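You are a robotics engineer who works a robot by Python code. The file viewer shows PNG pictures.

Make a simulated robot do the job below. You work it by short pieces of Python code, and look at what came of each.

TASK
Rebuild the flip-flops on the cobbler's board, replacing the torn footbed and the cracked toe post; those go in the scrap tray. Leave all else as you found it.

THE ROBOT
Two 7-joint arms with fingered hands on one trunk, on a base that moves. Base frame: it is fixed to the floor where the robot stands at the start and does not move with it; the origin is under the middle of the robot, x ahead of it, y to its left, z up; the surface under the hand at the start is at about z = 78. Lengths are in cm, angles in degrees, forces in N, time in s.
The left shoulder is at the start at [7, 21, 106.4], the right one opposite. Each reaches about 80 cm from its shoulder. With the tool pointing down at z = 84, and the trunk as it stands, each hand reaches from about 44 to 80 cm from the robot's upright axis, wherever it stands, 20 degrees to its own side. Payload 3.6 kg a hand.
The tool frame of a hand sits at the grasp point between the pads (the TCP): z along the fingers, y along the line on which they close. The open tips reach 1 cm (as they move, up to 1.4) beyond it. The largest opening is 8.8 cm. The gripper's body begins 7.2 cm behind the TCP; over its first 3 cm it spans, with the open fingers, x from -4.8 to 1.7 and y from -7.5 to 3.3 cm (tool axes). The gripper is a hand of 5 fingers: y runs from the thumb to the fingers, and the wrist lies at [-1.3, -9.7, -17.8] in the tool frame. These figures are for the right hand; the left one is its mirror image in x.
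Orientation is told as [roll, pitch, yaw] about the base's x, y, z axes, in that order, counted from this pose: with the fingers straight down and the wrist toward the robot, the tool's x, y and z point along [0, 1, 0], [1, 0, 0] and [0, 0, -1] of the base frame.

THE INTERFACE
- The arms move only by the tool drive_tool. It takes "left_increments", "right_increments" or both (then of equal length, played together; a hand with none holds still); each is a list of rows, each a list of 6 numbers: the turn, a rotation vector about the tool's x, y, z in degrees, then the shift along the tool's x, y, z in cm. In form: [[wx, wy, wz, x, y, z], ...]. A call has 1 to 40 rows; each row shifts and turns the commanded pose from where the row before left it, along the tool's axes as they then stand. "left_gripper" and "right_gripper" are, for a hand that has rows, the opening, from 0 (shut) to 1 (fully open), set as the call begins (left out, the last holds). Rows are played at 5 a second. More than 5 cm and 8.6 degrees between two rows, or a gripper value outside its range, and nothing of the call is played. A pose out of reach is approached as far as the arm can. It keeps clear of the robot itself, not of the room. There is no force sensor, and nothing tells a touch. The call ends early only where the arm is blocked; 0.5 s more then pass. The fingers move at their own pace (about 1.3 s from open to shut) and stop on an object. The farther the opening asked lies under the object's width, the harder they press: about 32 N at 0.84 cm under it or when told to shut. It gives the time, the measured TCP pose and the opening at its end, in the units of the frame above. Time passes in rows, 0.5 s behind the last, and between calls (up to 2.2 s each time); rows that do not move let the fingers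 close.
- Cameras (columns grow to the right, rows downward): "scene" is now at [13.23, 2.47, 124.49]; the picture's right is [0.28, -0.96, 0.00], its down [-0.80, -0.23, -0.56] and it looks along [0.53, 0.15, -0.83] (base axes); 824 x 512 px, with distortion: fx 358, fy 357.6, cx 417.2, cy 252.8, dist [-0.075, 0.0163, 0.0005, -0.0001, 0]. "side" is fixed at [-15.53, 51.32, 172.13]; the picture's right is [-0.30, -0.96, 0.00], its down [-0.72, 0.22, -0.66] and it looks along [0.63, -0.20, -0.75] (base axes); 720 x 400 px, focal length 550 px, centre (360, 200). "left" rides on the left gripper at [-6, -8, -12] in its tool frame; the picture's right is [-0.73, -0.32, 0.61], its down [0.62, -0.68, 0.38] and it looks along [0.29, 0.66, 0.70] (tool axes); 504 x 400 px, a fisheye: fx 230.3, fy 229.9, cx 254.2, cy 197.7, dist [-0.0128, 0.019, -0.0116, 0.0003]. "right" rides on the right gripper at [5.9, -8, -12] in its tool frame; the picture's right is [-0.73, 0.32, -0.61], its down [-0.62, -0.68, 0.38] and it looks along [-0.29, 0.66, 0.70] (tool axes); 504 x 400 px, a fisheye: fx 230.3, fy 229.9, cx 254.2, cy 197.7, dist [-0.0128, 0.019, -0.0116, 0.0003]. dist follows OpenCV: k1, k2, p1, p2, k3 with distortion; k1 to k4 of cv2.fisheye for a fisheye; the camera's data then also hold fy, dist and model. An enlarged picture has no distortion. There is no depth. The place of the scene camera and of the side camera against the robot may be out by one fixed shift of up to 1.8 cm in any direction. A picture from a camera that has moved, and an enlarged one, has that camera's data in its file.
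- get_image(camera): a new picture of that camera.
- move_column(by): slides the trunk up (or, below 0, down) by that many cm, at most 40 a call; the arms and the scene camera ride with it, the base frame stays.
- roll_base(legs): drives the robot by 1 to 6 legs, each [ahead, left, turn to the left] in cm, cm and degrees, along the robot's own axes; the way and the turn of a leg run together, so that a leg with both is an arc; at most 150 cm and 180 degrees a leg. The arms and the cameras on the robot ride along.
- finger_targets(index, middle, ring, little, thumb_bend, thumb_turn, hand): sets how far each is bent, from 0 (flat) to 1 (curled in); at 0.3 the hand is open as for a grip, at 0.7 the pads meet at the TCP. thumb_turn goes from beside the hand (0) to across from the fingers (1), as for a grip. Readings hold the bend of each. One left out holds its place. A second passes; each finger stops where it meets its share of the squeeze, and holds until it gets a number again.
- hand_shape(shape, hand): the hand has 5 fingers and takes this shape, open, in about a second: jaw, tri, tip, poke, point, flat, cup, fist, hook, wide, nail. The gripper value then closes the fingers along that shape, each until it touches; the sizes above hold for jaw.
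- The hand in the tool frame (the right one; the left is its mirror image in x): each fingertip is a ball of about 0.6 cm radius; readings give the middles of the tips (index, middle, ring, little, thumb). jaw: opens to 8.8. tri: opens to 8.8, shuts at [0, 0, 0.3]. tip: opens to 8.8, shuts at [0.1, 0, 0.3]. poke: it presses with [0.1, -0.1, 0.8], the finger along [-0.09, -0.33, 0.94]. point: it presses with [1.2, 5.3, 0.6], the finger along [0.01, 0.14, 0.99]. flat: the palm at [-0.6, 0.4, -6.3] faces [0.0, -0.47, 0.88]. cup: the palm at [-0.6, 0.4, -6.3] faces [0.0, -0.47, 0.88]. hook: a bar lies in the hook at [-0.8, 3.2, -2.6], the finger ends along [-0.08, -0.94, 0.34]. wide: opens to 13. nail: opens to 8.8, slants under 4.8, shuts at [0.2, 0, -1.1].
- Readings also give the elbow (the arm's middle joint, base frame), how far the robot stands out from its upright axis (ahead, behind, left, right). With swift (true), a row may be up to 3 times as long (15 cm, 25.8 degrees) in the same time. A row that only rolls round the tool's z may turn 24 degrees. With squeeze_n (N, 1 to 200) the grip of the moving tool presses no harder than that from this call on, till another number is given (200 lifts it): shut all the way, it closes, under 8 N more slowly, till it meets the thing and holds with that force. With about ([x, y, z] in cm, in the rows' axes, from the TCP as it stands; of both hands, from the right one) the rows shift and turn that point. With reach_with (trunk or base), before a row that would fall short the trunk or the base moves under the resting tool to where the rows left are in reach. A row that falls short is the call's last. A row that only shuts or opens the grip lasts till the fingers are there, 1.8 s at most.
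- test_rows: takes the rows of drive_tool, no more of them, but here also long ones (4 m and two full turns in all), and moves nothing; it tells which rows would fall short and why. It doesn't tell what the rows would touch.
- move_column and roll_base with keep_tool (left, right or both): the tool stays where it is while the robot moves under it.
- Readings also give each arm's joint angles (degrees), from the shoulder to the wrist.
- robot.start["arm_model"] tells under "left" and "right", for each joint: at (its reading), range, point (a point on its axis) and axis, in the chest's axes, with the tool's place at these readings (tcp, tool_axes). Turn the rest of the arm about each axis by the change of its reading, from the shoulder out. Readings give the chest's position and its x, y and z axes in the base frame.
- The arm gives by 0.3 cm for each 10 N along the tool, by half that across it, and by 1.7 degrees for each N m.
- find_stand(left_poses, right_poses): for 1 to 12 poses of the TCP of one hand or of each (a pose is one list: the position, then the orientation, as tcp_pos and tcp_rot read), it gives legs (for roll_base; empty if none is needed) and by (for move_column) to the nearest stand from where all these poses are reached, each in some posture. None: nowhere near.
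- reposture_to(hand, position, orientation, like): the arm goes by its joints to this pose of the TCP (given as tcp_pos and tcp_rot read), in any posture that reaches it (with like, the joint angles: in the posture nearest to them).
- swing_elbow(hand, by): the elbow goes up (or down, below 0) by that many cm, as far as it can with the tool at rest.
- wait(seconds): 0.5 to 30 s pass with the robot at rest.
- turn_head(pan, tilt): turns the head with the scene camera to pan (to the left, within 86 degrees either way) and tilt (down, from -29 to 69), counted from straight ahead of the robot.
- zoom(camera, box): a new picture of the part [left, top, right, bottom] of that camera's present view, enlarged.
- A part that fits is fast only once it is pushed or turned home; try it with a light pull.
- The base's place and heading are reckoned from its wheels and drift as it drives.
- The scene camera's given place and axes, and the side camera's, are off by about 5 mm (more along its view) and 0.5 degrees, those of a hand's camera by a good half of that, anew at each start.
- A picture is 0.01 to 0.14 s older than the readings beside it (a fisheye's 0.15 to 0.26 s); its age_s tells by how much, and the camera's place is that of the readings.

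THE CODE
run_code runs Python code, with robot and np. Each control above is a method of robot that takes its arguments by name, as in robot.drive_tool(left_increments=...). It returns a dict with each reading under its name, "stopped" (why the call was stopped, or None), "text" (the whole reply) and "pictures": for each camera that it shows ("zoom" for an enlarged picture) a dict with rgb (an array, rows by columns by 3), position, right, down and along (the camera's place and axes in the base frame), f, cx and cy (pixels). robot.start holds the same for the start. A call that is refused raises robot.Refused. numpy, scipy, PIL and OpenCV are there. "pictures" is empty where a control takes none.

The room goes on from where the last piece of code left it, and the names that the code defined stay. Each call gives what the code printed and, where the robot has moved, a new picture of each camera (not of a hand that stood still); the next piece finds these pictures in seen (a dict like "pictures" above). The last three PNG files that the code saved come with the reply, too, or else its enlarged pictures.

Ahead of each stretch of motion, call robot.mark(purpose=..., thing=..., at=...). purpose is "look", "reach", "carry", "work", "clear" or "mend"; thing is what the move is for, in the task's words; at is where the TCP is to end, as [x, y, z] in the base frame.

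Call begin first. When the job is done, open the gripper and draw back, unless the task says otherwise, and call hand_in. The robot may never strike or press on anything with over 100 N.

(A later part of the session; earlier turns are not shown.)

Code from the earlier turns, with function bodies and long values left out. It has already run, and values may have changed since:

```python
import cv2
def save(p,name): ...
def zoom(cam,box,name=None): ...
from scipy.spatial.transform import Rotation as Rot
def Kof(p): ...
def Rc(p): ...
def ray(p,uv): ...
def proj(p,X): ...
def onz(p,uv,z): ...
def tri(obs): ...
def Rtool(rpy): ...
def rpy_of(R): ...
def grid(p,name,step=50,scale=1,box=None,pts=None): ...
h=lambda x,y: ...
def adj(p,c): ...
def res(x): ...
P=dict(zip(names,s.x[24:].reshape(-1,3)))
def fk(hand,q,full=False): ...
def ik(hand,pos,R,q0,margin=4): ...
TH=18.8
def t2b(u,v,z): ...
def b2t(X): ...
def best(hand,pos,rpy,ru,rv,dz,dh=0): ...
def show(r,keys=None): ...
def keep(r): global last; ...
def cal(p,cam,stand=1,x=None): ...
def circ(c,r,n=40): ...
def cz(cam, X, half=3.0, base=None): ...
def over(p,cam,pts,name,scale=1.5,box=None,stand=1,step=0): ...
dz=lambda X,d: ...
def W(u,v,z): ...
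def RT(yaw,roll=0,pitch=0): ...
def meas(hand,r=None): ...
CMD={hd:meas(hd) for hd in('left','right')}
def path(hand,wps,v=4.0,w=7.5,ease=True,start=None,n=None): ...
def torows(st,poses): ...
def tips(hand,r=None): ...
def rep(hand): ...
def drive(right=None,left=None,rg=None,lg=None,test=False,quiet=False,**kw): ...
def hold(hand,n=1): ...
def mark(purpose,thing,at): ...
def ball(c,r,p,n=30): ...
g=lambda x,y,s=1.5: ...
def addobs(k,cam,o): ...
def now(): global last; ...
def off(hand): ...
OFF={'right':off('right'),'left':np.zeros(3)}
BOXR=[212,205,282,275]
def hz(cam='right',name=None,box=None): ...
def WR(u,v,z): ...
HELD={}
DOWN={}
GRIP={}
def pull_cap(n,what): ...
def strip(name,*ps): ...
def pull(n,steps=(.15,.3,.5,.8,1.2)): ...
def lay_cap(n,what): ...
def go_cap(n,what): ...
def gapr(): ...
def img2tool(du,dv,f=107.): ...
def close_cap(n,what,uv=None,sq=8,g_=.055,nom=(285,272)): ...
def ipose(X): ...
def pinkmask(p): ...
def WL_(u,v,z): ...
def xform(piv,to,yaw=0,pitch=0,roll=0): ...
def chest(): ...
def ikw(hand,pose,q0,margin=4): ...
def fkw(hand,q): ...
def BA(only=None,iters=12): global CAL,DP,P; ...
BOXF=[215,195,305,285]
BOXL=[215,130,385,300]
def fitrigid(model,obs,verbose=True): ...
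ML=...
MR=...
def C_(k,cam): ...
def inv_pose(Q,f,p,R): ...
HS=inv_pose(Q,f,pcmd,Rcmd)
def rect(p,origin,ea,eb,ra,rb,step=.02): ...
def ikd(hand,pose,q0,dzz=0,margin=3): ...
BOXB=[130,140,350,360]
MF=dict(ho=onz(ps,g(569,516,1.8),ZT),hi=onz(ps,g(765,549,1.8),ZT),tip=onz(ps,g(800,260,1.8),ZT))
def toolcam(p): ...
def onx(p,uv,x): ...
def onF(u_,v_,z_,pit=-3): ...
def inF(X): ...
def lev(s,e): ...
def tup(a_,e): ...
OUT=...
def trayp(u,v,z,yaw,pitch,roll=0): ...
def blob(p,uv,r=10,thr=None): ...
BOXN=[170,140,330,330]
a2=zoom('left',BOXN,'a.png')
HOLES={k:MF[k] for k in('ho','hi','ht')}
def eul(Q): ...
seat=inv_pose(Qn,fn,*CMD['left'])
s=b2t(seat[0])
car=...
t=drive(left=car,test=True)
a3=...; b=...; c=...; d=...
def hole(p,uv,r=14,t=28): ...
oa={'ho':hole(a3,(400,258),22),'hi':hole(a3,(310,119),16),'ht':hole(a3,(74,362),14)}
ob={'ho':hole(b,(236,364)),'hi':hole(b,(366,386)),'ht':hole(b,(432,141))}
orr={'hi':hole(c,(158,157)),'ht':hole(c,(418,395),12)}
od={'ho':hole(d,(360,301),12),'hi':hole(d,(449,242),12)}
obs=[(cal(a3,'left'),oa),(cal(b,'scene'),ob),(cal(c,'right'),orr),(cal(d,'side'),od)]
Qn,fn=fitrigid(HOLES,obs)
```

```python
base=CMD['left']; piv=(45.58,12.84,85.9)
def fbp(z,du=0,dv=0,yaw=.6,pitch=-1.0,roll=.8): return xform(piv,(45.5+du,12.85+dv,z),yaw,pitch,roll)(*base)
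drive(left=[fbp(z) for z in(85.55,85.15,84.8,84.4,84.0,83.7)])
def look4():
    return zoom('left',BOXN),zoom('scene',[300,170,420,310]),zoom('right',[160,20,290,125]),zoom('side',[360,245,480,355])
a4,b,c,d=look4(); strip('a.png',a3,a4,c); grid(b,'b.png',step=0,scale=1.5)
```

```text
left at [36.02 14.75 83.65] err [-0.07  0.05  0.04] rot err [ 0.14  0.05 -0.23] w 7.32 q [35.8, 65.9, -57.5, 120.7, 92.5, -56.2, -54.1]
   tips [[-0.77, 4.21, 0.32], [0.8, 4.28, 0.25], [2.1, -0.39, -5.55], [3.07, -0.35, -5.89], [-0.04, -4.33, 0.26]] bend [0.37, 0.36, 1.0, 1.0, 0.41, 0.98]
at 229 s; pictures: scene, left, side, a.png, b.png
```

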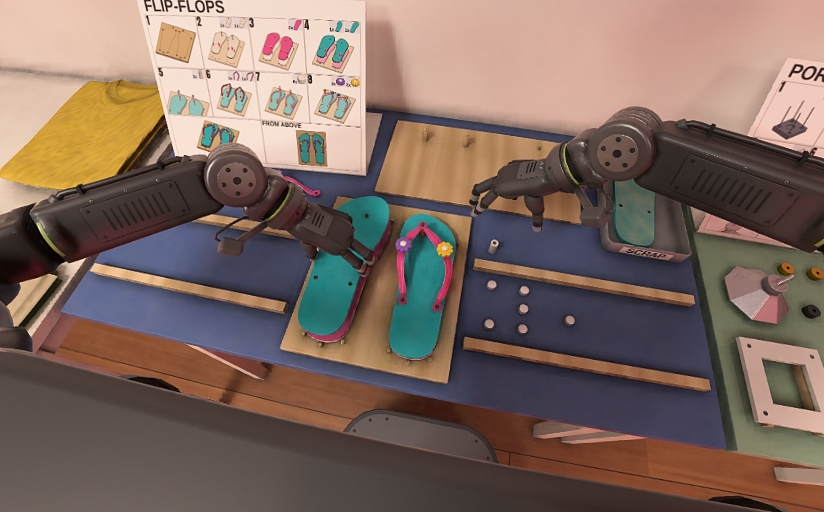

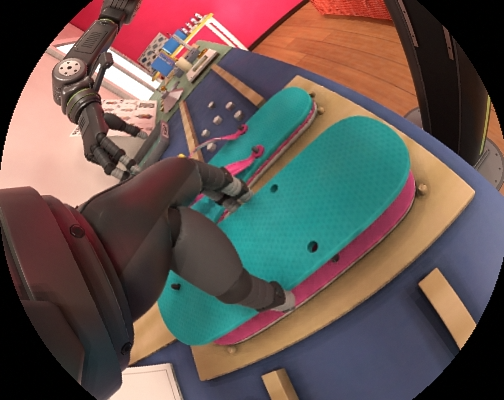

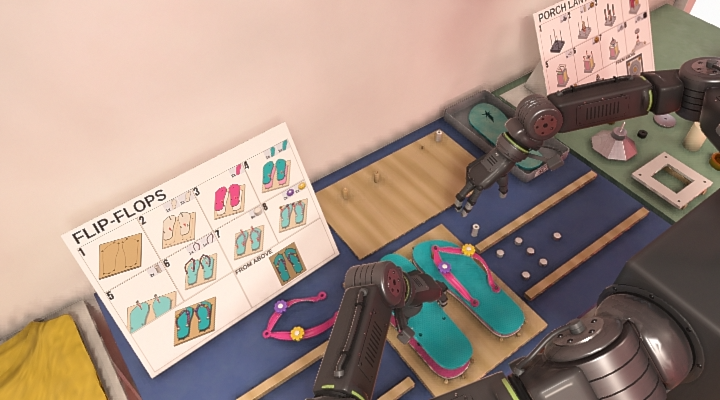

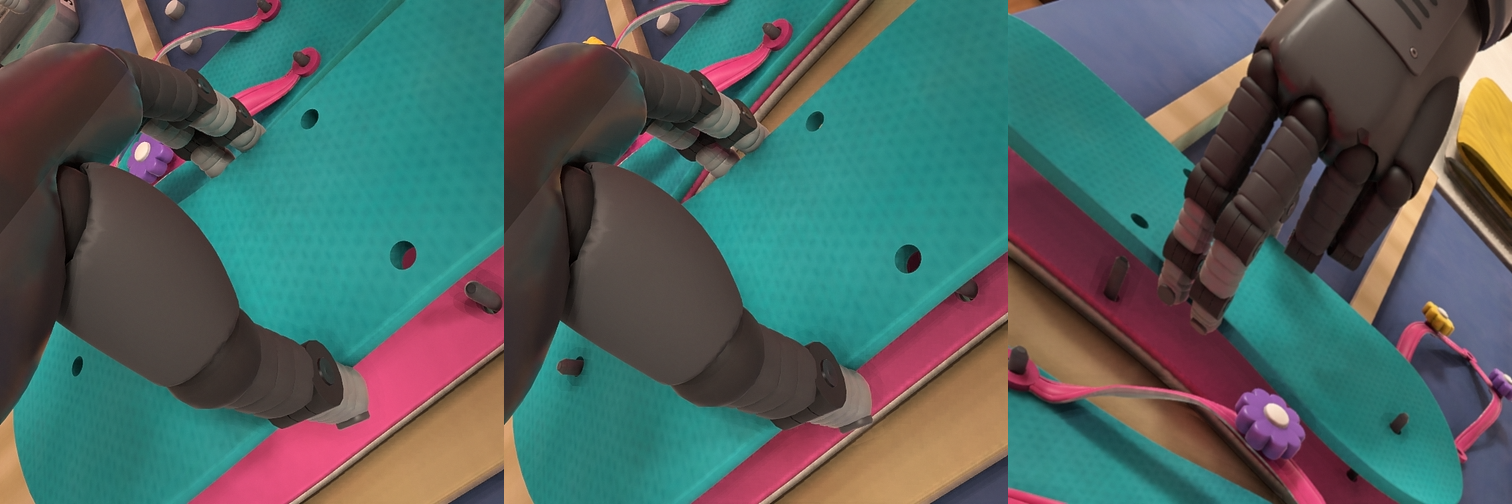

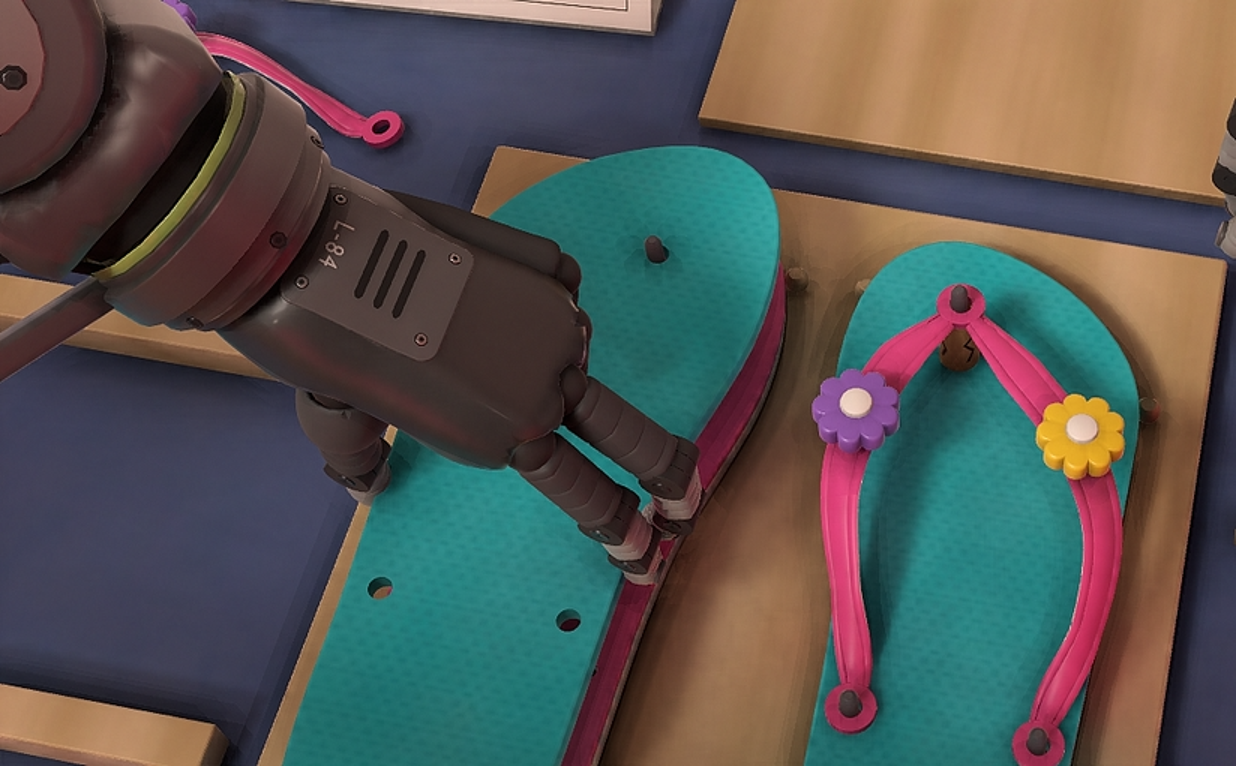

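```python
oa={'ho':hole(a4,(403,258),22),'hi':hole(a4,(311,121),16)}
ob={'ho':hole(b,(253,392)),'hi':hole(b,(379,413))}
orr={'hi':hole(c,(131,220))}
obs=[(cal(a4,'left'),oa),(cal(b,'scene'),ob),(cal(c,'right'),orr)]
for n in('ho','hi'):
    X,e=tri([(p,o[n]) for p,o in obs if n in o]); print(n,b2t(X),e,'pin',b2t(P['pL'+n[1]]))
grid(d,'d.png',step=0,scale=1.5)
for n in('ho','hi'):
    uv=proj(cal(d,'side'),tri([(p,o[n]) for p,o in obs if n in o])[0])[0]; od[n]=hole(d,uv,12)
    X,e=tri([(p,o[n]) for p,o in obs if n in o]+[(cal(d,'side'),od[n])]); print(n,b2t(X),e)
```

```text
ho [32.81 17.51 83.59] [0.04 0.04] pin [32.81 17.5  81.81]
hi [32.89 12.07 83.63] [0.09 0.08 0.11] pin [32.89 12.03 81.8 ]
ho [32.8  17.49 83.63] [0.06 0.03 0.04]
hi [32.88 12.03 83.65] [0.1  0.05 0.12 0.06]
at 229 s; pictures: d.png
```

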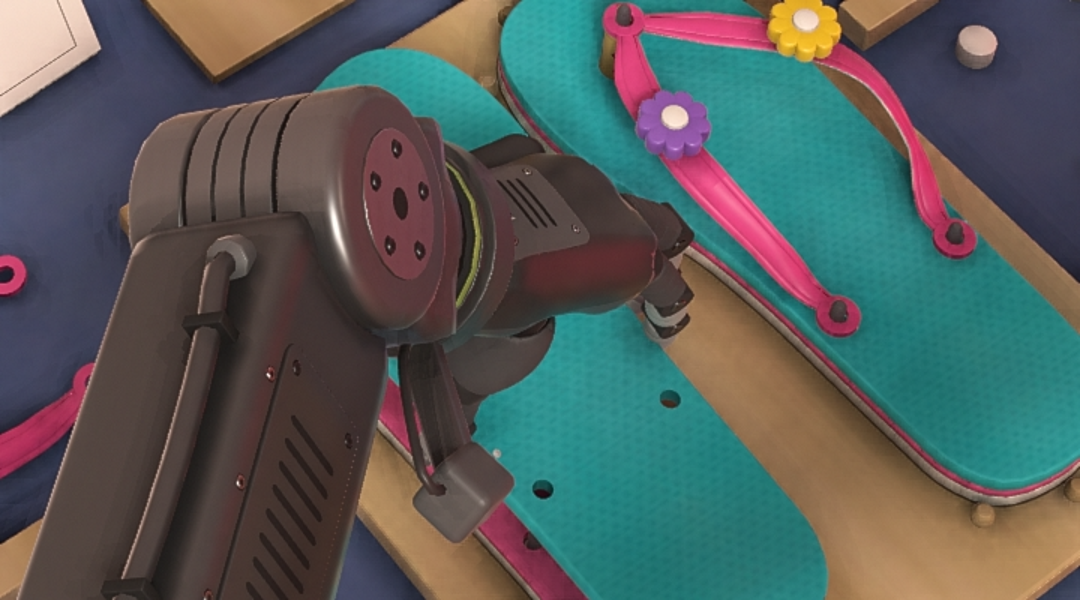

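```python
drive(left=[fbp(z) for z in(83.2,82.75,82.4,82.05,81.6,81.2,80.9,80.75)])
a5,b,c,d=look4(); strip('a.png',a4,a5,c); grid(b,'b.png',step=0,scale=1.5); grid(d,'d.png',step=0,scale=1.5)
```

```text
left at [36.   14.7  80.88] err [-0.09  0.    0.22] rot err [-0.06  0.06 -0.23] w 7.32 q [33.3, 64.3, -58.9, 117.6, 90.8, -53.8, -56.9]
   tips [[-0.77, 4.21, 0.32], [0.8, 4.32, 0.29], [2.1, -0.39, -5.55], [3.07, -0.35, -5.89], [0.09, -4.29, 0.13]] bend [0.37, 0.36, 1.0, 1.0, 0.42, 0.99]
at 235 s; pictures: scene, left, side, a.png, b.png, d.png
```

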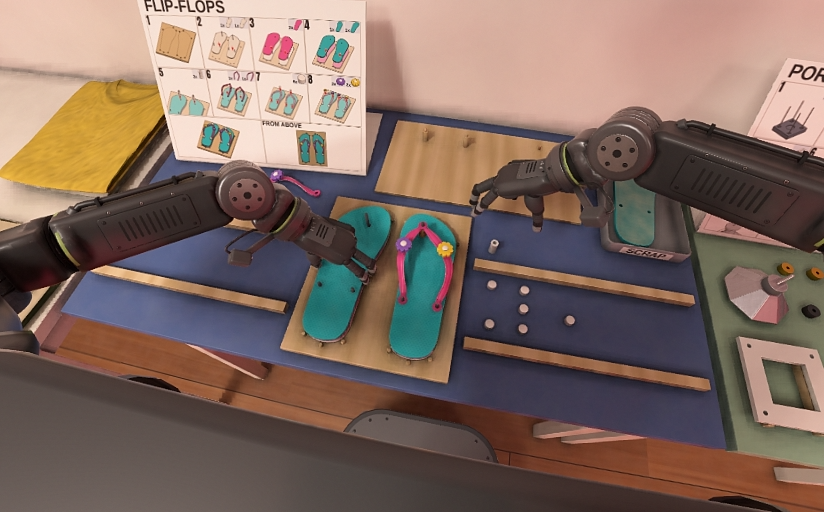

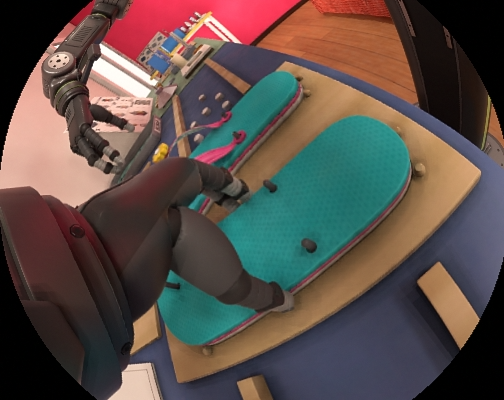

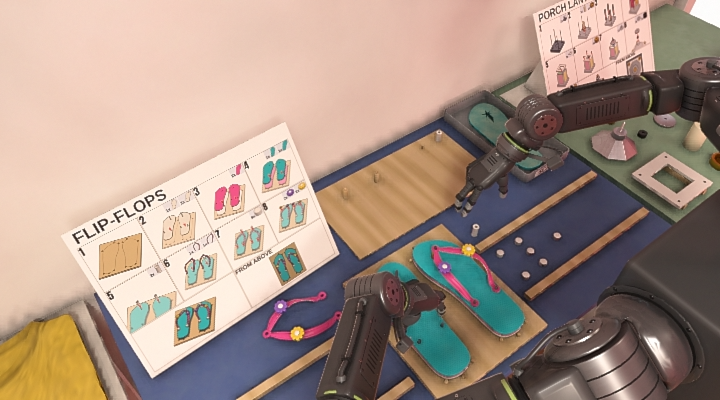

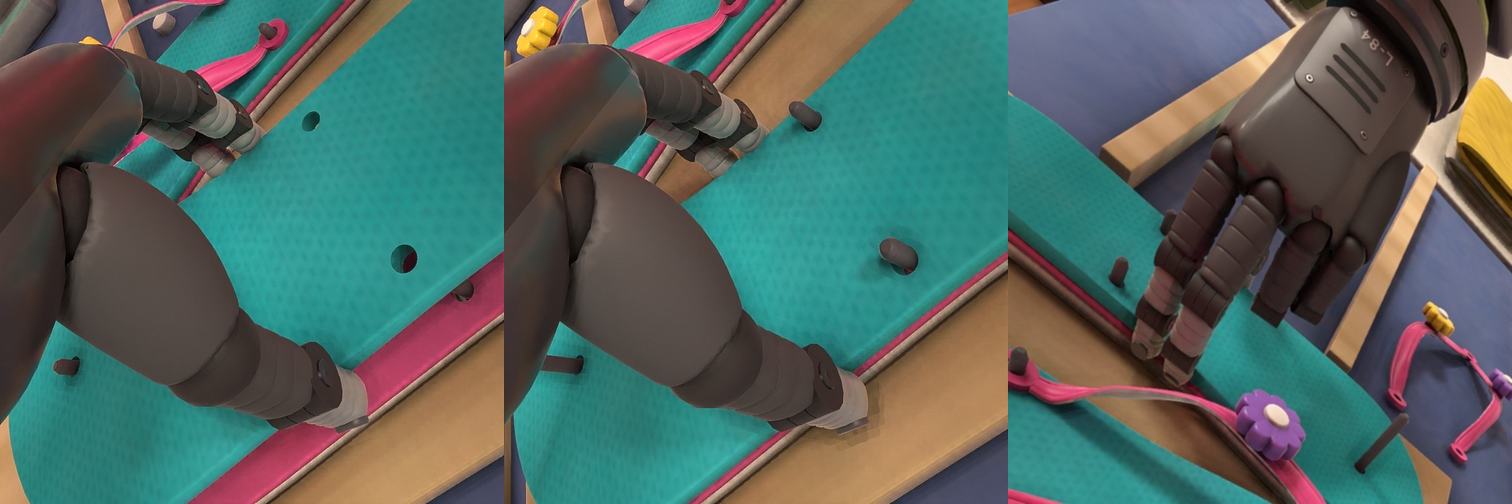

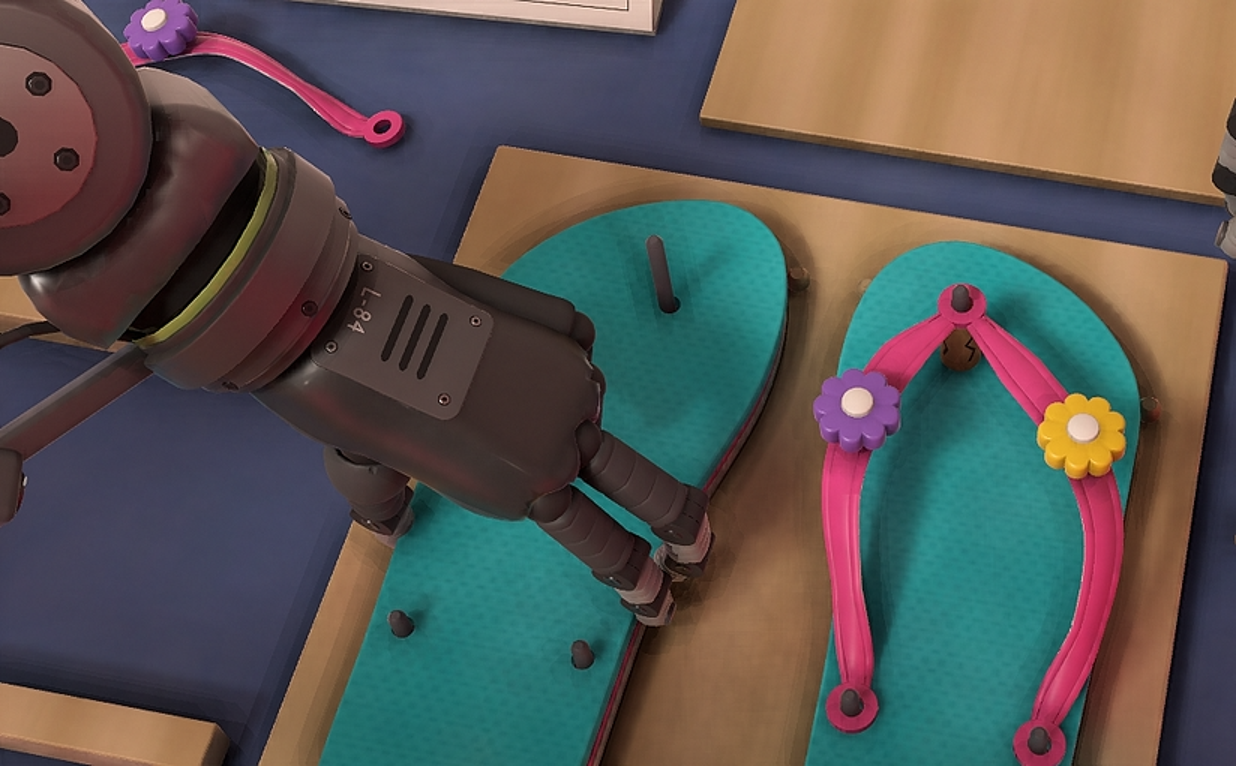

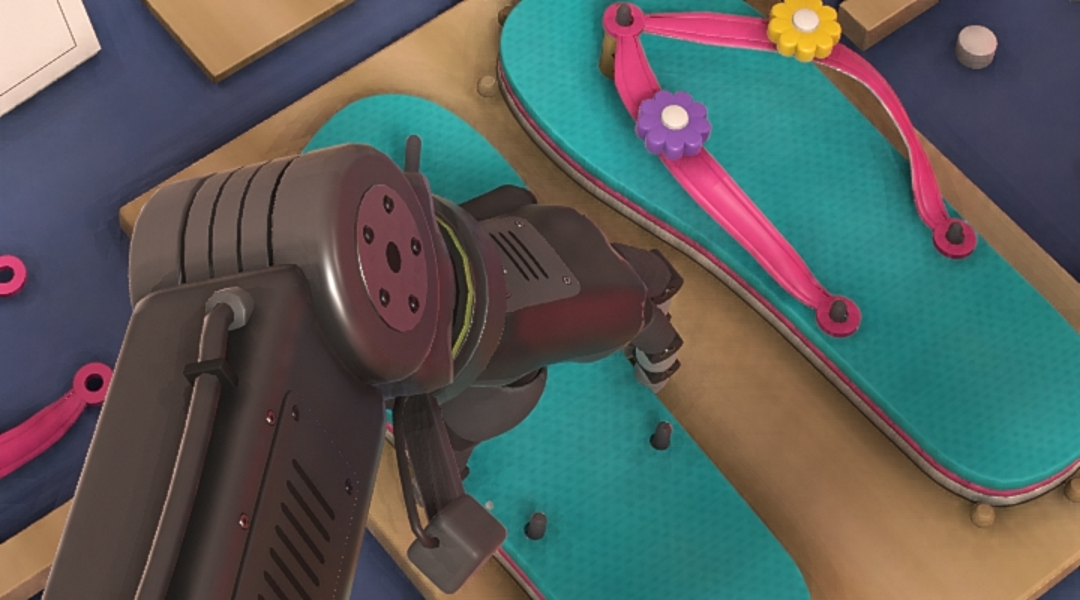

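```python
print(GRIP.keys(),HELD.keys(),DOWN.keys())
print('HS',b2t(HS[0]),rpy_of(HS[1])-[0,0,TH])
for k in GRIP:
    try: print(k,b2t(GRIP[k][0][0]),rpy_of(GRIP[k][0][1])-[0,0,TH])
    except Exception as e: print(k,e)
print({k:b2t(v) for k,v in ML.items()},{k:b2t(v) for k,v in MR.items()})
print('DOWN',b2t(DOWN['Lstrap'][0][0]),rpy_of(DOWN['Lstrap'][0][1])-[0,0,TH],[type(x) for x in DOWN['Lstrap']])
print(BOXB,BOXL,BOXF,BOXR)
ps=[x for k in GRIP if 'strap' in k.lower() or 'flow' in k.lower() for x in GRIP[k] if isinstance(x,dict) and 'rgb' in x]+[x for x in DOWN['Lstrap'] if isinstance(x,dict) and 'rgb' in x]
print(len(ps),[p['rgb'].shape for p in ps])
if ps: strip('a.png',*[p for p in ps if p['rgb'].shape[0]==504][:4])
cz_=zoom('scene',[385,205,470,315],'b.png')
```

```text
dict_keys(['Ri', 'Rt', 'Lt', 'Li', 'Lo', 'Lstrap', 'Lpost', 'torn', 'new']) dict_keys(['Ri', 'Rt', 'Lt', 'Li', 'Lo', 'Lpost']) dict_keys(['Ro', 'Ri', 'Rt', 'Lt', 'Li', 'Lo', 'Lstrap', 'post'])
HS [41.03 17.26 84.86] [  -2.25   -2.55 -101.86]
Ri [32.99  4.15 81.92] [  0.   0. 105.]
Rt [45.65  3.39 84.48] [ 0.  0. 80.]
Lt [45.66 13.03 84.42] [ 0.  0. 60.]
Li [33.16 12.06 81.83] [  0.   0. 100.]
Lo [33.05 17.66 81.81] [  0.   0. 110.]
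Lstrap [41.   17.22 84.97] [   0.    0. -100.]
Lpost [45.86 12.83 82.85] [ 0.  0. 80.]
torn [35.75 15.03 80.8 ] [-9.   -0.16 89.01]
new [31.62 37.82 79.25] [-0.3   8.49 -2.02]
{'eo': array([32.77, 17.47, 81.07]), 'ei': array([32.84, 11.97, 81.07]), 'et': array([45.45, 12.76, 83.68]), 'fp': array([40.52, 10.64, 85.25]), 'fy': array([40.95, 17.2 , 85.23])} {'eo': array([32.75, -1.48, 81.07]), 'ei': array([32.82,  3.99, 81.07]), 'et': array([45.47,  3.17, 83.68]), 'fp': array([40.5 ,  5.33, 85.23]), 'fy': array([40.9 , -1.21, 85.25])}
DOWN [47.24 34.19 80.19] [-14.23  -4.99 -11.07] [<class 'tuple'>, <class 'dict'>, <class 'dict'>]
[130, 140, 350, 360] [215, 130, 385, 300] [215, 195, 305, 285] [212, 205, 282, 275]
1 [(504, 504, 3)]
at 237 s; pictures: a.png, b.png
```

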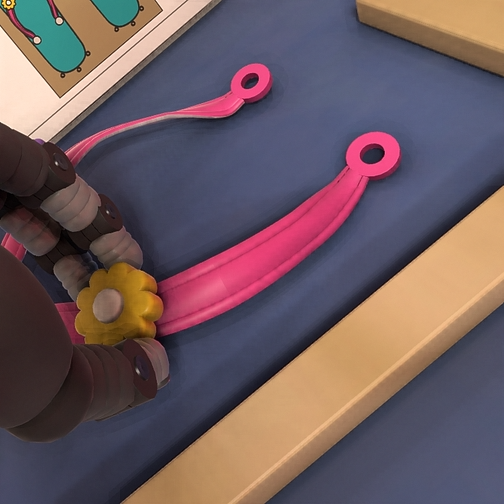

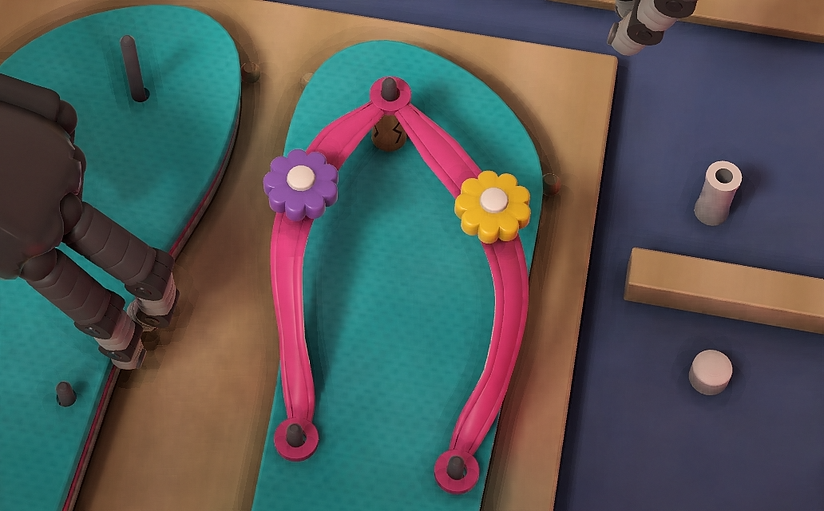

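```python
p,R=CMD['left']
mark('clear','new footbed',dz(p,3.2))
drive(left=[(p,R),(dz(p,.1),R),(dz(p,.5),R),(dz(p,1.6),R),(dz(p,3.2),R)],lg=1.0,quiet=True)
GS=W(40.55,5.35,84.97); RS=RT(-98)
mark('reach','right strap',GS)
pp=path('left',[(W(37.2,12.5,87.4),None),(W(40.1,6.3,88.0),RS),(dz(GS,1.5),RS)],v=3)+[(dz(GS,.5),RS),(GS,RS)]
drive(left=pp,lg=.44)
print([b2t(x) for x in tips('left')[[0,1,4]]])
a=zoom('left',BOXL); b=zoom('scene',[370,205,470,315],'b.png'); c=zoom('right',[170,55,270,165]); strip('a.png',a,c)
```

```text
left at [40.64  5.31 85.  ] err [ 0.09 -0.04  0.03] rot err [-0.01 -0.1  -0.1 ] w 3.8 q [50.5, 45.0, -65.9, 110.1, 87.9, -65.9, -44.9]
   tips [[-0.71, 2.52, 0.28], [0.81, 2.45, 0.3], [2.09, -0.66, -4.54], [2.99, -0.7, -5.17], [-0.08, -2.54, 0.21]] bend [0.53, 0.53, 0.95, 0.96, 0.52, 1.0]
[array([39.58,  2.91, 84.72]), array([41.1 ,  2.77, 84.7 ]), array([40.92,  7.83, 84.79])]
at 244 s; pictures: scene, left, side, b.png, a.png
```

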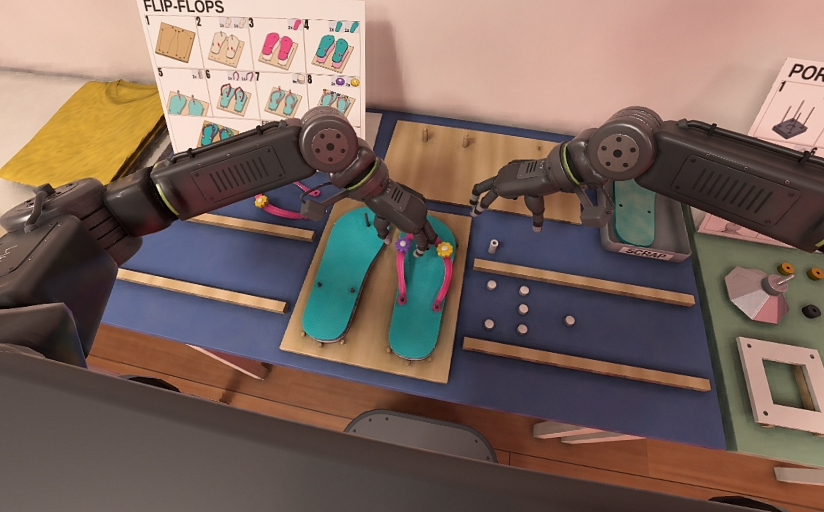

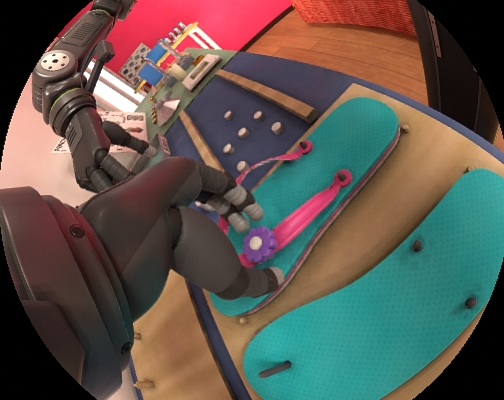

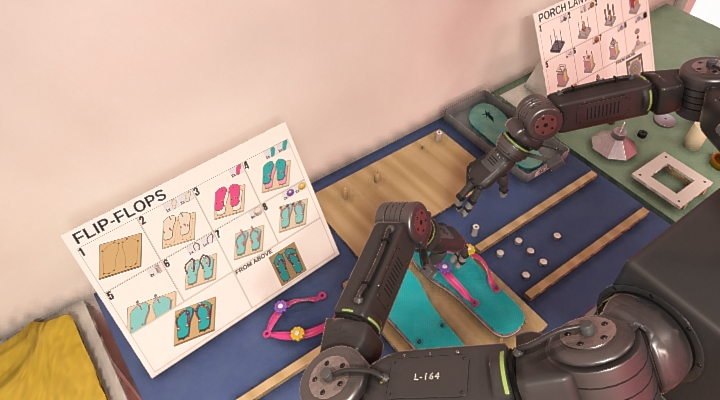

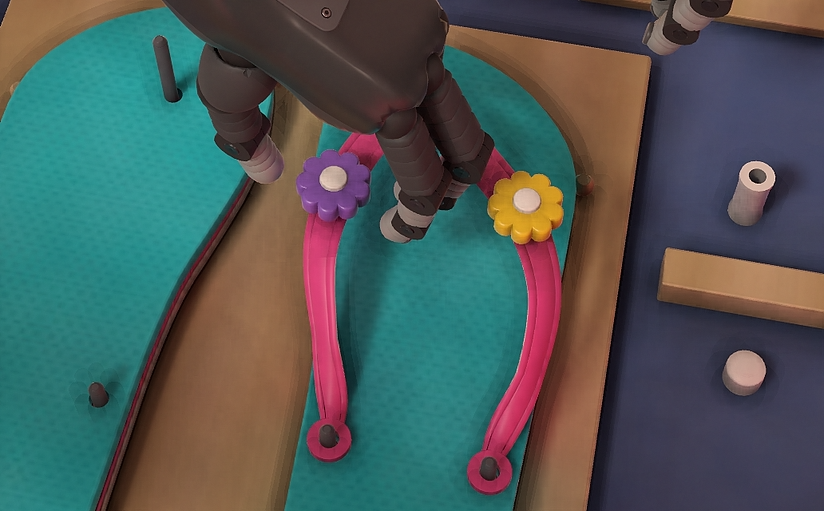

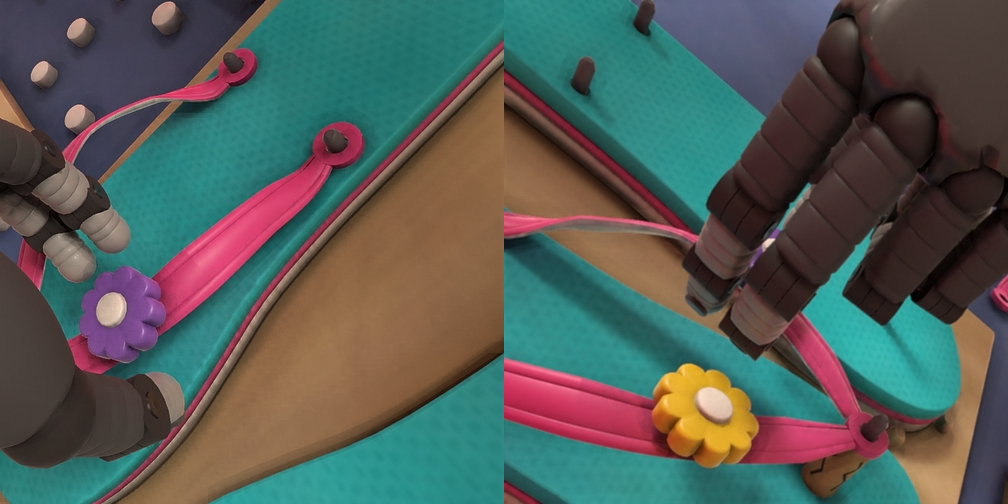

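```python
GS=W(40.52,5.44,84.97)
drive(left=[(GS,RS)]*6,lg=.195,squeeze_n=10)
a=zoom('left',BOXL); GRIP['Rstrap']=(CMD['left'],dict(last),a)
mark('carry','right strap',W(35,30,89))
drive(left=[(dz(GS,e),RS) for e in(.2,.45,.75,1.1,1.5)])
a2=zoom('left',BOXL); b=zoom('scene',[370,205,470,315],'b.png'); c=zoom('right',[100,55,270,175]); strip('a.png',a,a2,c)
```

```text
left at [40.42  5.3  84.94] err [-0.1  -0.14 -0.03] rot err [-0.01 -0.1  -0.1 ] w 1.76 q [50.4, 45.2, -65.8, 110.3, 87.9, -65.8, -44.9]
   tips [[-0.74, 1.54, 0.36], [0.59, 1.47, 0.23], [2.12, -0.4, -5.38], [3.13, -0.61, -5.68], [-0.06, -1.6, 0.25]] bend [0.62, 0.62, 1.0, 1.0, 0.62, 1.0]
left at [40.42  5.48 86.35] err [-0.1   0.04 -0.12] rot err [-0.01 -0.1  -0.1 ] w 1.77 q [51.6, 45.5, -65.0, 111.5, 88.7, -67.1, -43.4]
   tips [[-0.86, 1.47, 0.42], [0.83, 1.48, 0.29], [2.11, -0.31, -5.53], [3.1, -0.46, -5.87], [0.05, -1.63, 0.26]] bend [0.61, 0.62, 1.0, 1.0, 0.62, 1.0]
at 252 s; pictures: scene, left, side, b.png, a.png
```

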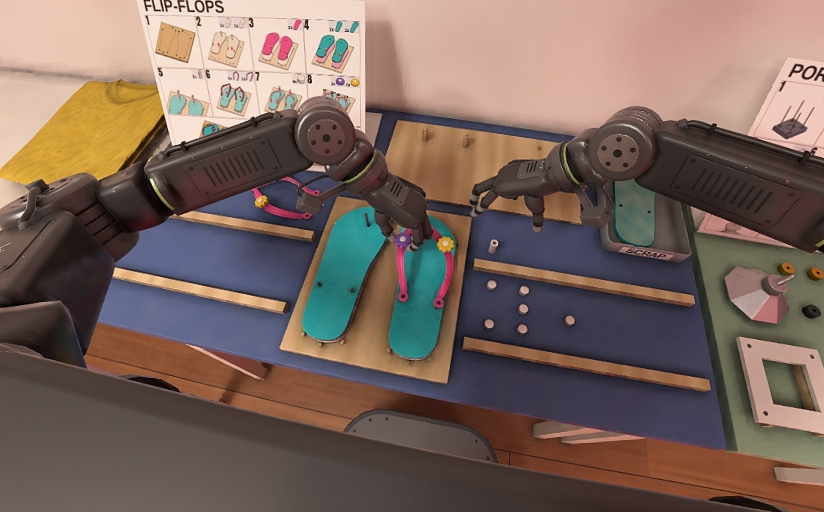

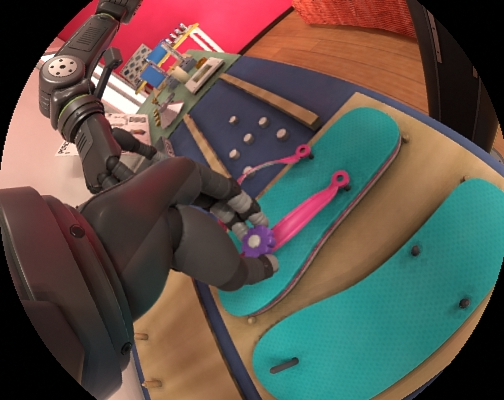

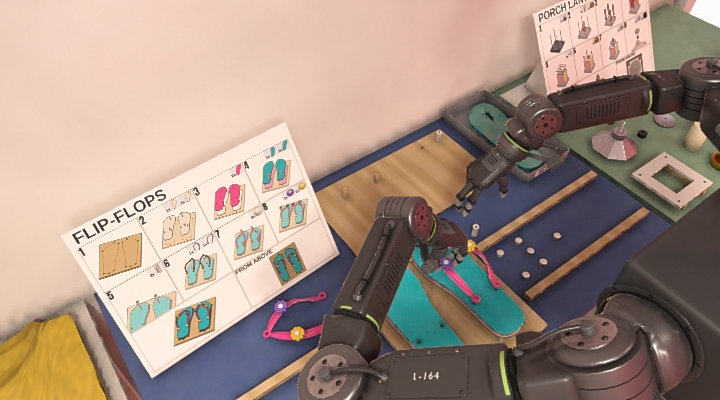

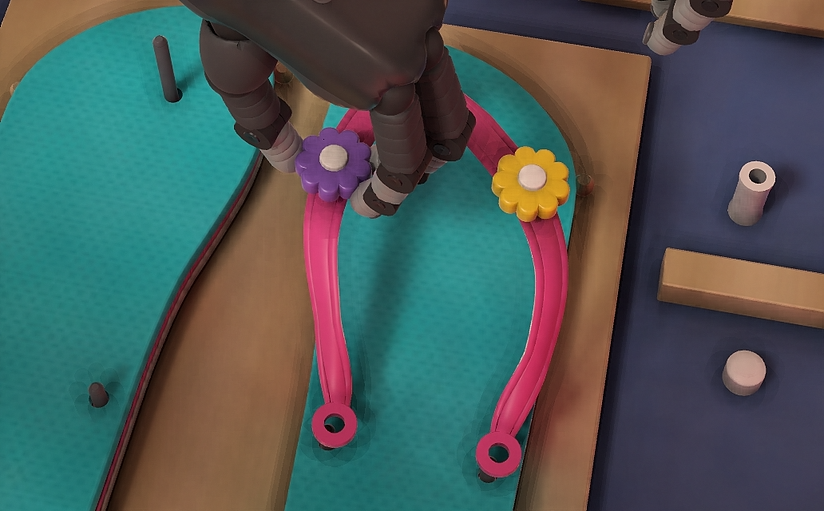

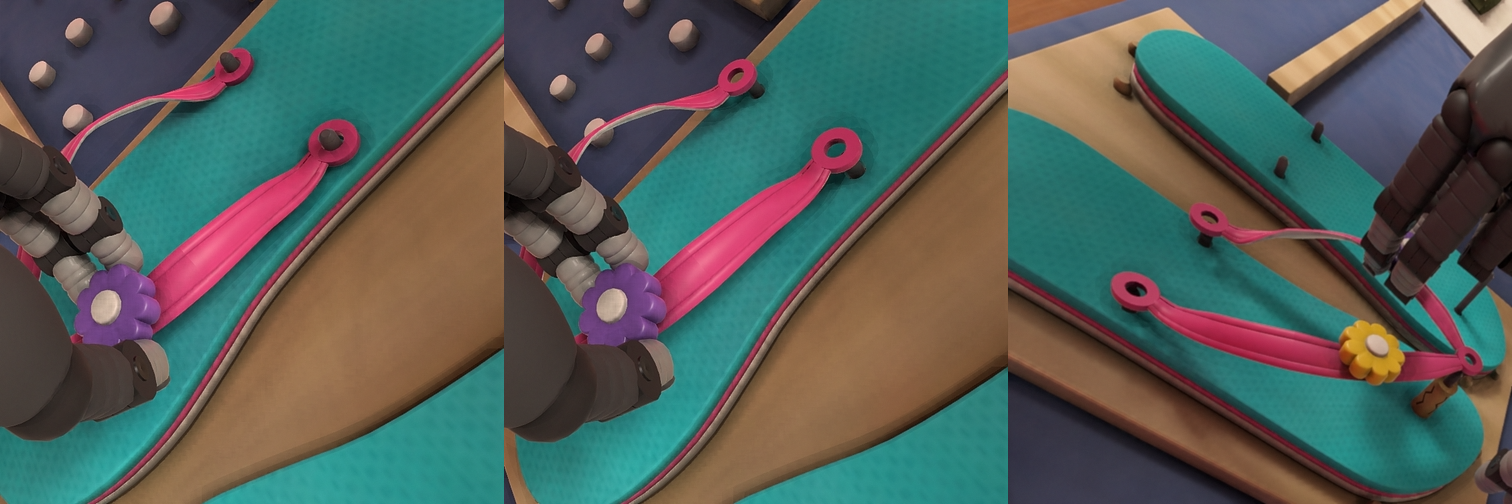

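```python
HELD['Rstrap']=(CMD['left'],a2,b,c)
pp=path('left',[(W(40.2,6.2,89.3),RS),(W(38,16,90.6),RT(-94)),(W(36,30,89),RT(-88))],v=3.5)
t=drive(left=pp,test=True)
if 'every row' in t['text']: drive(left=pp)
print('DOWN post',b2t(DOWN['post'][0][0]),rpy_of(DOWN['post'][0][1])-[0,0,TH],[type(x) for x in DOWN['post']])
b=zoom('scene',[455,215,525,275],'b.png'); c=zoom('right',[165,230,235,300],'c.png'); d=zoom('side',[445,205,505,255],'d.png')
```

```text
every row is in reach
left fingertips at the last pose, as now bent (base frame): [[24.3, 38.4, 88.7], [25.7, 38.9, 88.6], [26.2, 41.2, 94.2], [27.1, 41.7, 94.7], [23.8, 41.6, 88.7]]
left at [36.03 29.93 88.88] err [ 0.03 -0.07 -0.12] rot err [ 0.2  -0.09 -0.3 ] w 1.84 q [37.3, 87.2, -53.6, 111.9, 118.8, -62.8, -77.3]
   tips [[-0.7, 1.51, 0.28], [0.83, 1.46, 0.37], [2.16, -0.45, -5.13], [3.11, -0.58, -5.66], [-0.03, -1.69, 0.35]] bend [0.61, 0.62, 0.99, 1.0, 0.62, 1.0]
DOWN post [46.72 -9.35 79.74] [ 0.  0. 80.] [<class 'tuple'>, <class 'dict'>, <class 'dict'>]
at 259 s; pictures: scene, left, side, b.png, c.png, d.png
```

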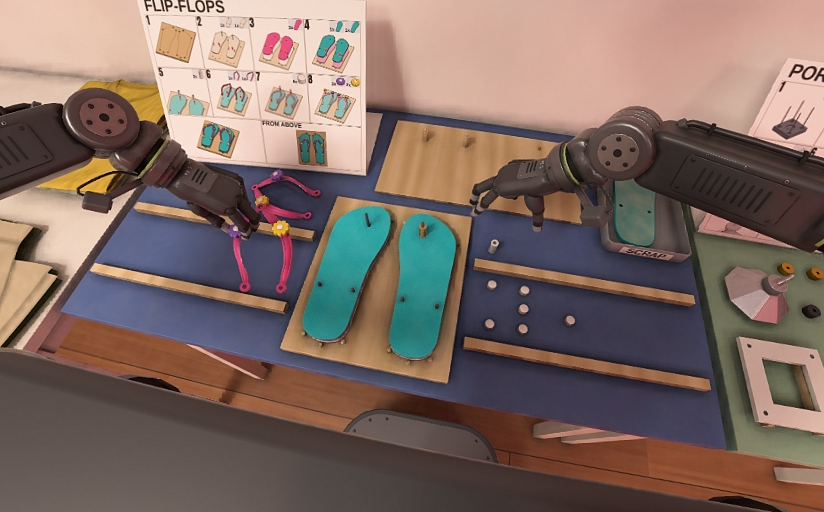

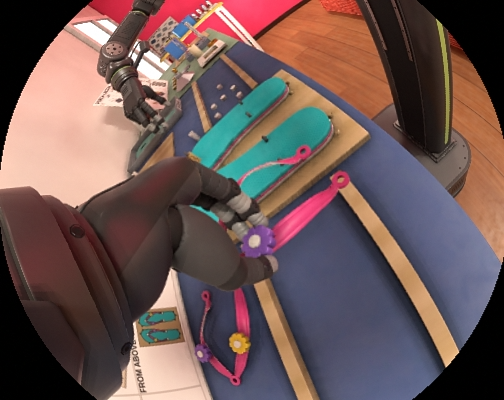

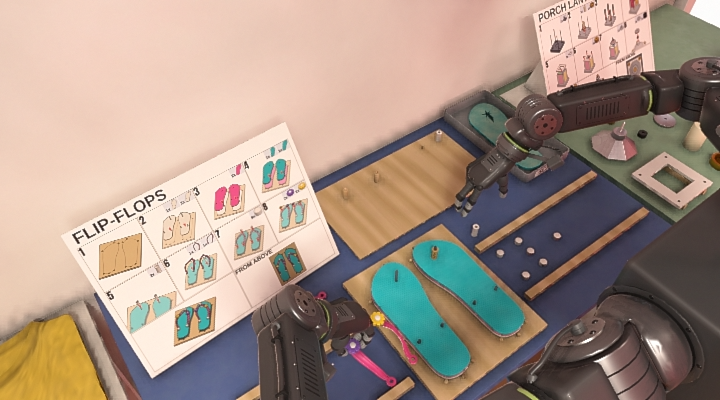

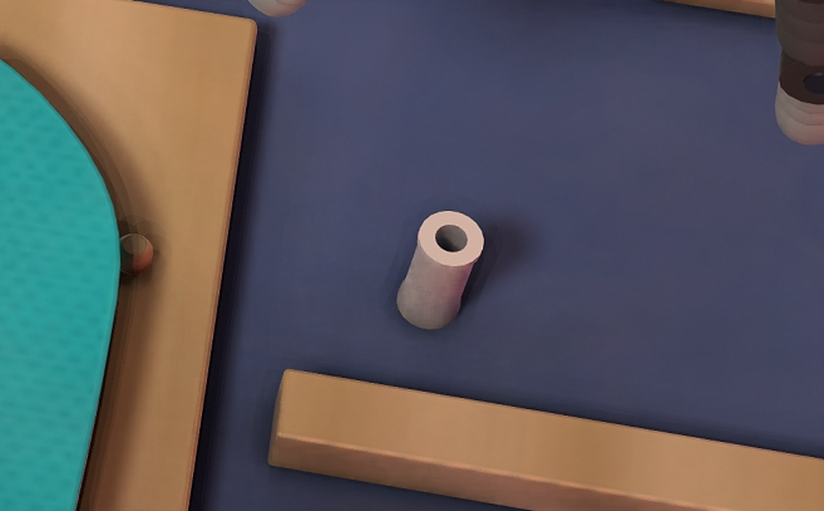

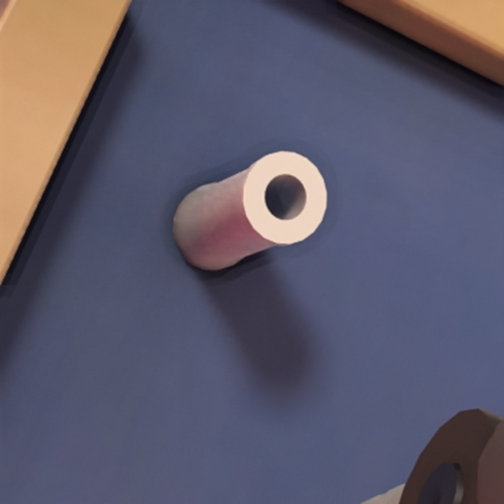

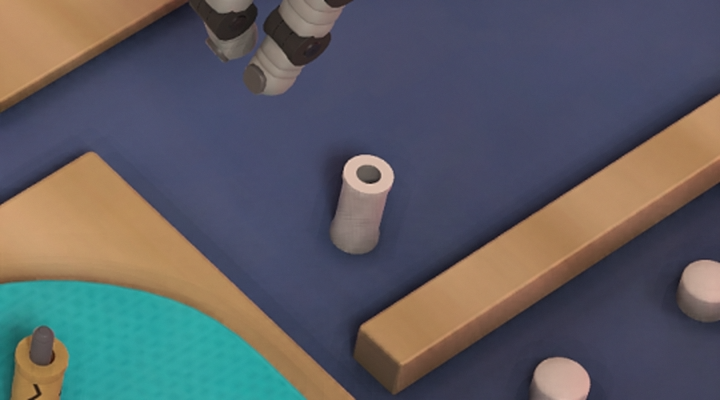

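```python
X,e=tri([(cal(b,'scene'),(451,238)),(cal(c,'right'),(285,196)),(cal(d,'side'),(368,174))]); print(b2t(X),e); P['Lpost']=X
GP=DOWN['post'][0]; x=b2t(X); GP=(W(x[0]+.2,x[1]+.15,79.74),GP[1])
mark('reach','left toe post',GP[0]+OFF['right'])
pp=path('right',[(dz(GP[0],2.2),GP[1])],v=1.5)+[(dz(GP[0],e),GP[1]) for e in(1.1,.3,0)]
drive(right=pp,rg=.3)
n=hz(); olds=[x for x in list(GRIP['Lpost'])+list(DOWN['post'])+(list(HELD['Lpost']) if isinstance(HELD['Lpost'],tuple) else [HELD['Lpost']]) if isinstance(x,dict) and 'rgb' in x]
print([o['rgb'].shape for o in olds]); strip('a.png',n,*[o for o in olds if o['rgb'].shape[0]==504][:3])
```

```text
[46.2  -9.4  80.69] [0.01 0.   0.01]
right at [46.2  -9.35 79.96] err [-0.2  -0.1   0.22] rot err [ 0.1  -0.02 -0.1 ] w 2.48 q [69.8, 41.7, -97.0, 98.8, 89.1, -38.2, -29.4]
   tips [[0.7, 1.9, 0.34], [-0.7, 1.83, 0.26], [-2.06, -0.56, -4.67], [-3.02, -0.74, -5.18], [-0.06, -1.97, 0.29]] bend [0.58, 0.58, 0.95, 0.96, 0.59, 1.0]
[(504, 504, 3), (504, 504, 3), (504, 504, 3)]
at 262 s; pictures: scene, right, side
```

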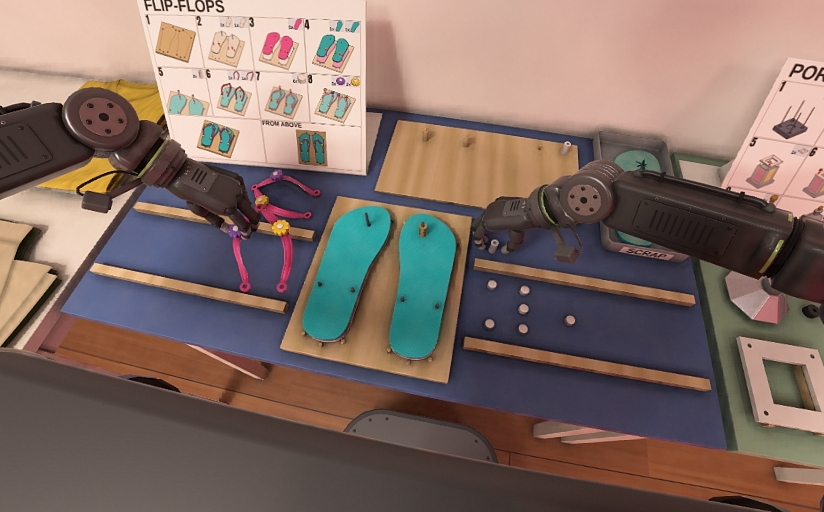

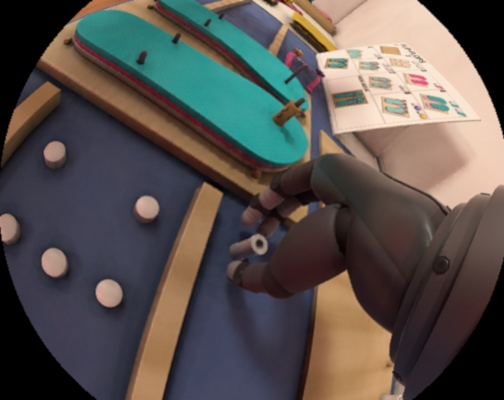

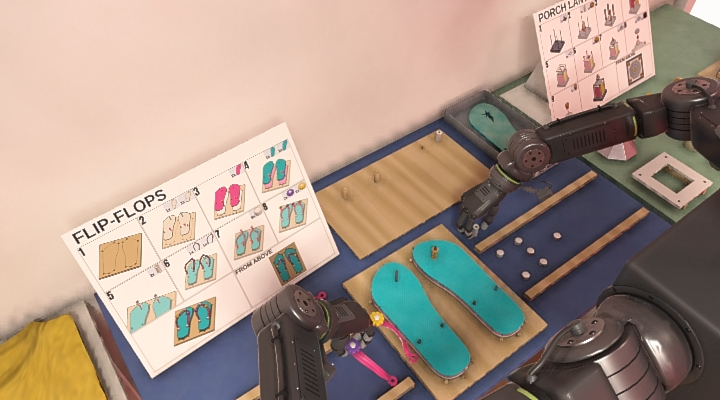

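```python
strip('a.png',n,olds[0],olds[1]); strip('b.png',olds[2])
```

```text
at 262 s; pictures: a.png, b.png
```

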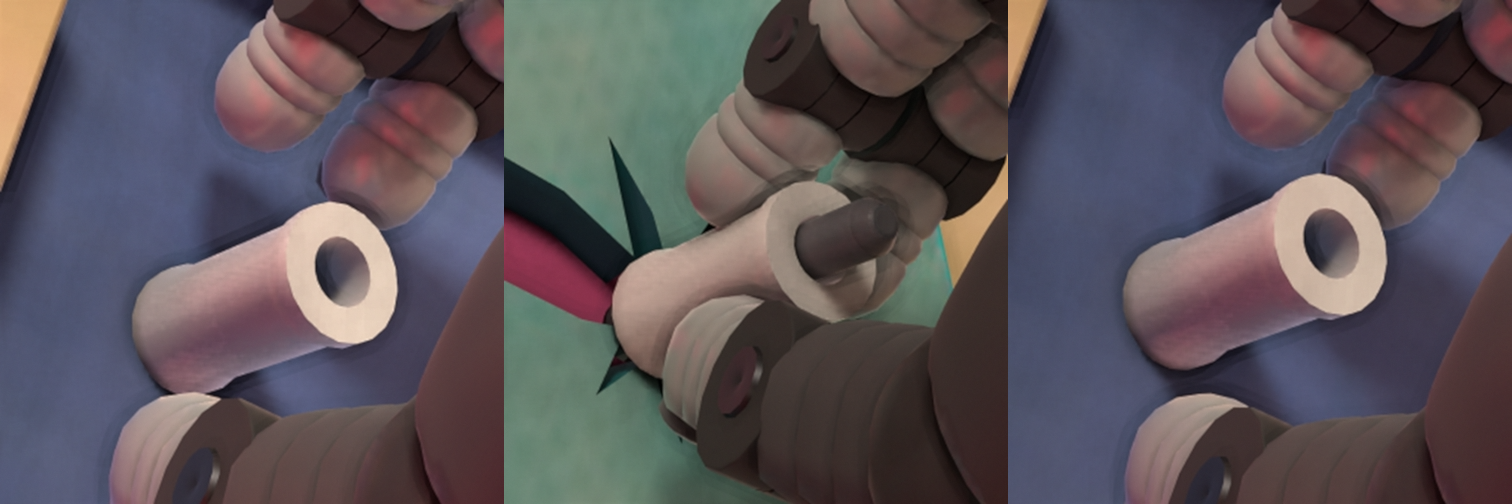

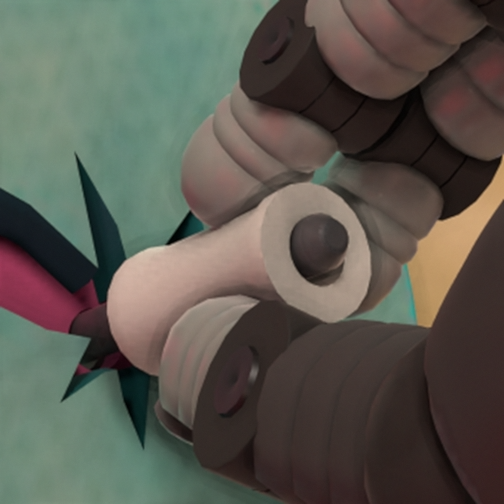

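```python
GP=DOWN['post'][0]
drive(right=[GP],quiet=True)
drive(right=[GP]*5,rg=.025,squeeze_n=6); g1=hz()
print(gapr())
strip('a.png',g1,olds[2])
```

```text
right at [46.57 -9.59 79.94] err [-0.15 -0.24  0.2 ] rot err [ 0.1  -0.02 -0.1 ] w 0.47 q [69.7, 41.6, -96.7, 98.1, 89.8, -38.4, -30.4]
   tips [[0.69, 0.8, 0.38], [-0.67, 0.9, 0.25], [-2.05, -0.47, -5.19], [-3.04, -0.63, -5.67], [0.04, -0.91, 0.17]] bend [0.67, 0.68, 1.0, 1.0, 0.67, 1.0]
1.71
at 265 s; pictures: scene, right, side, a.png
```

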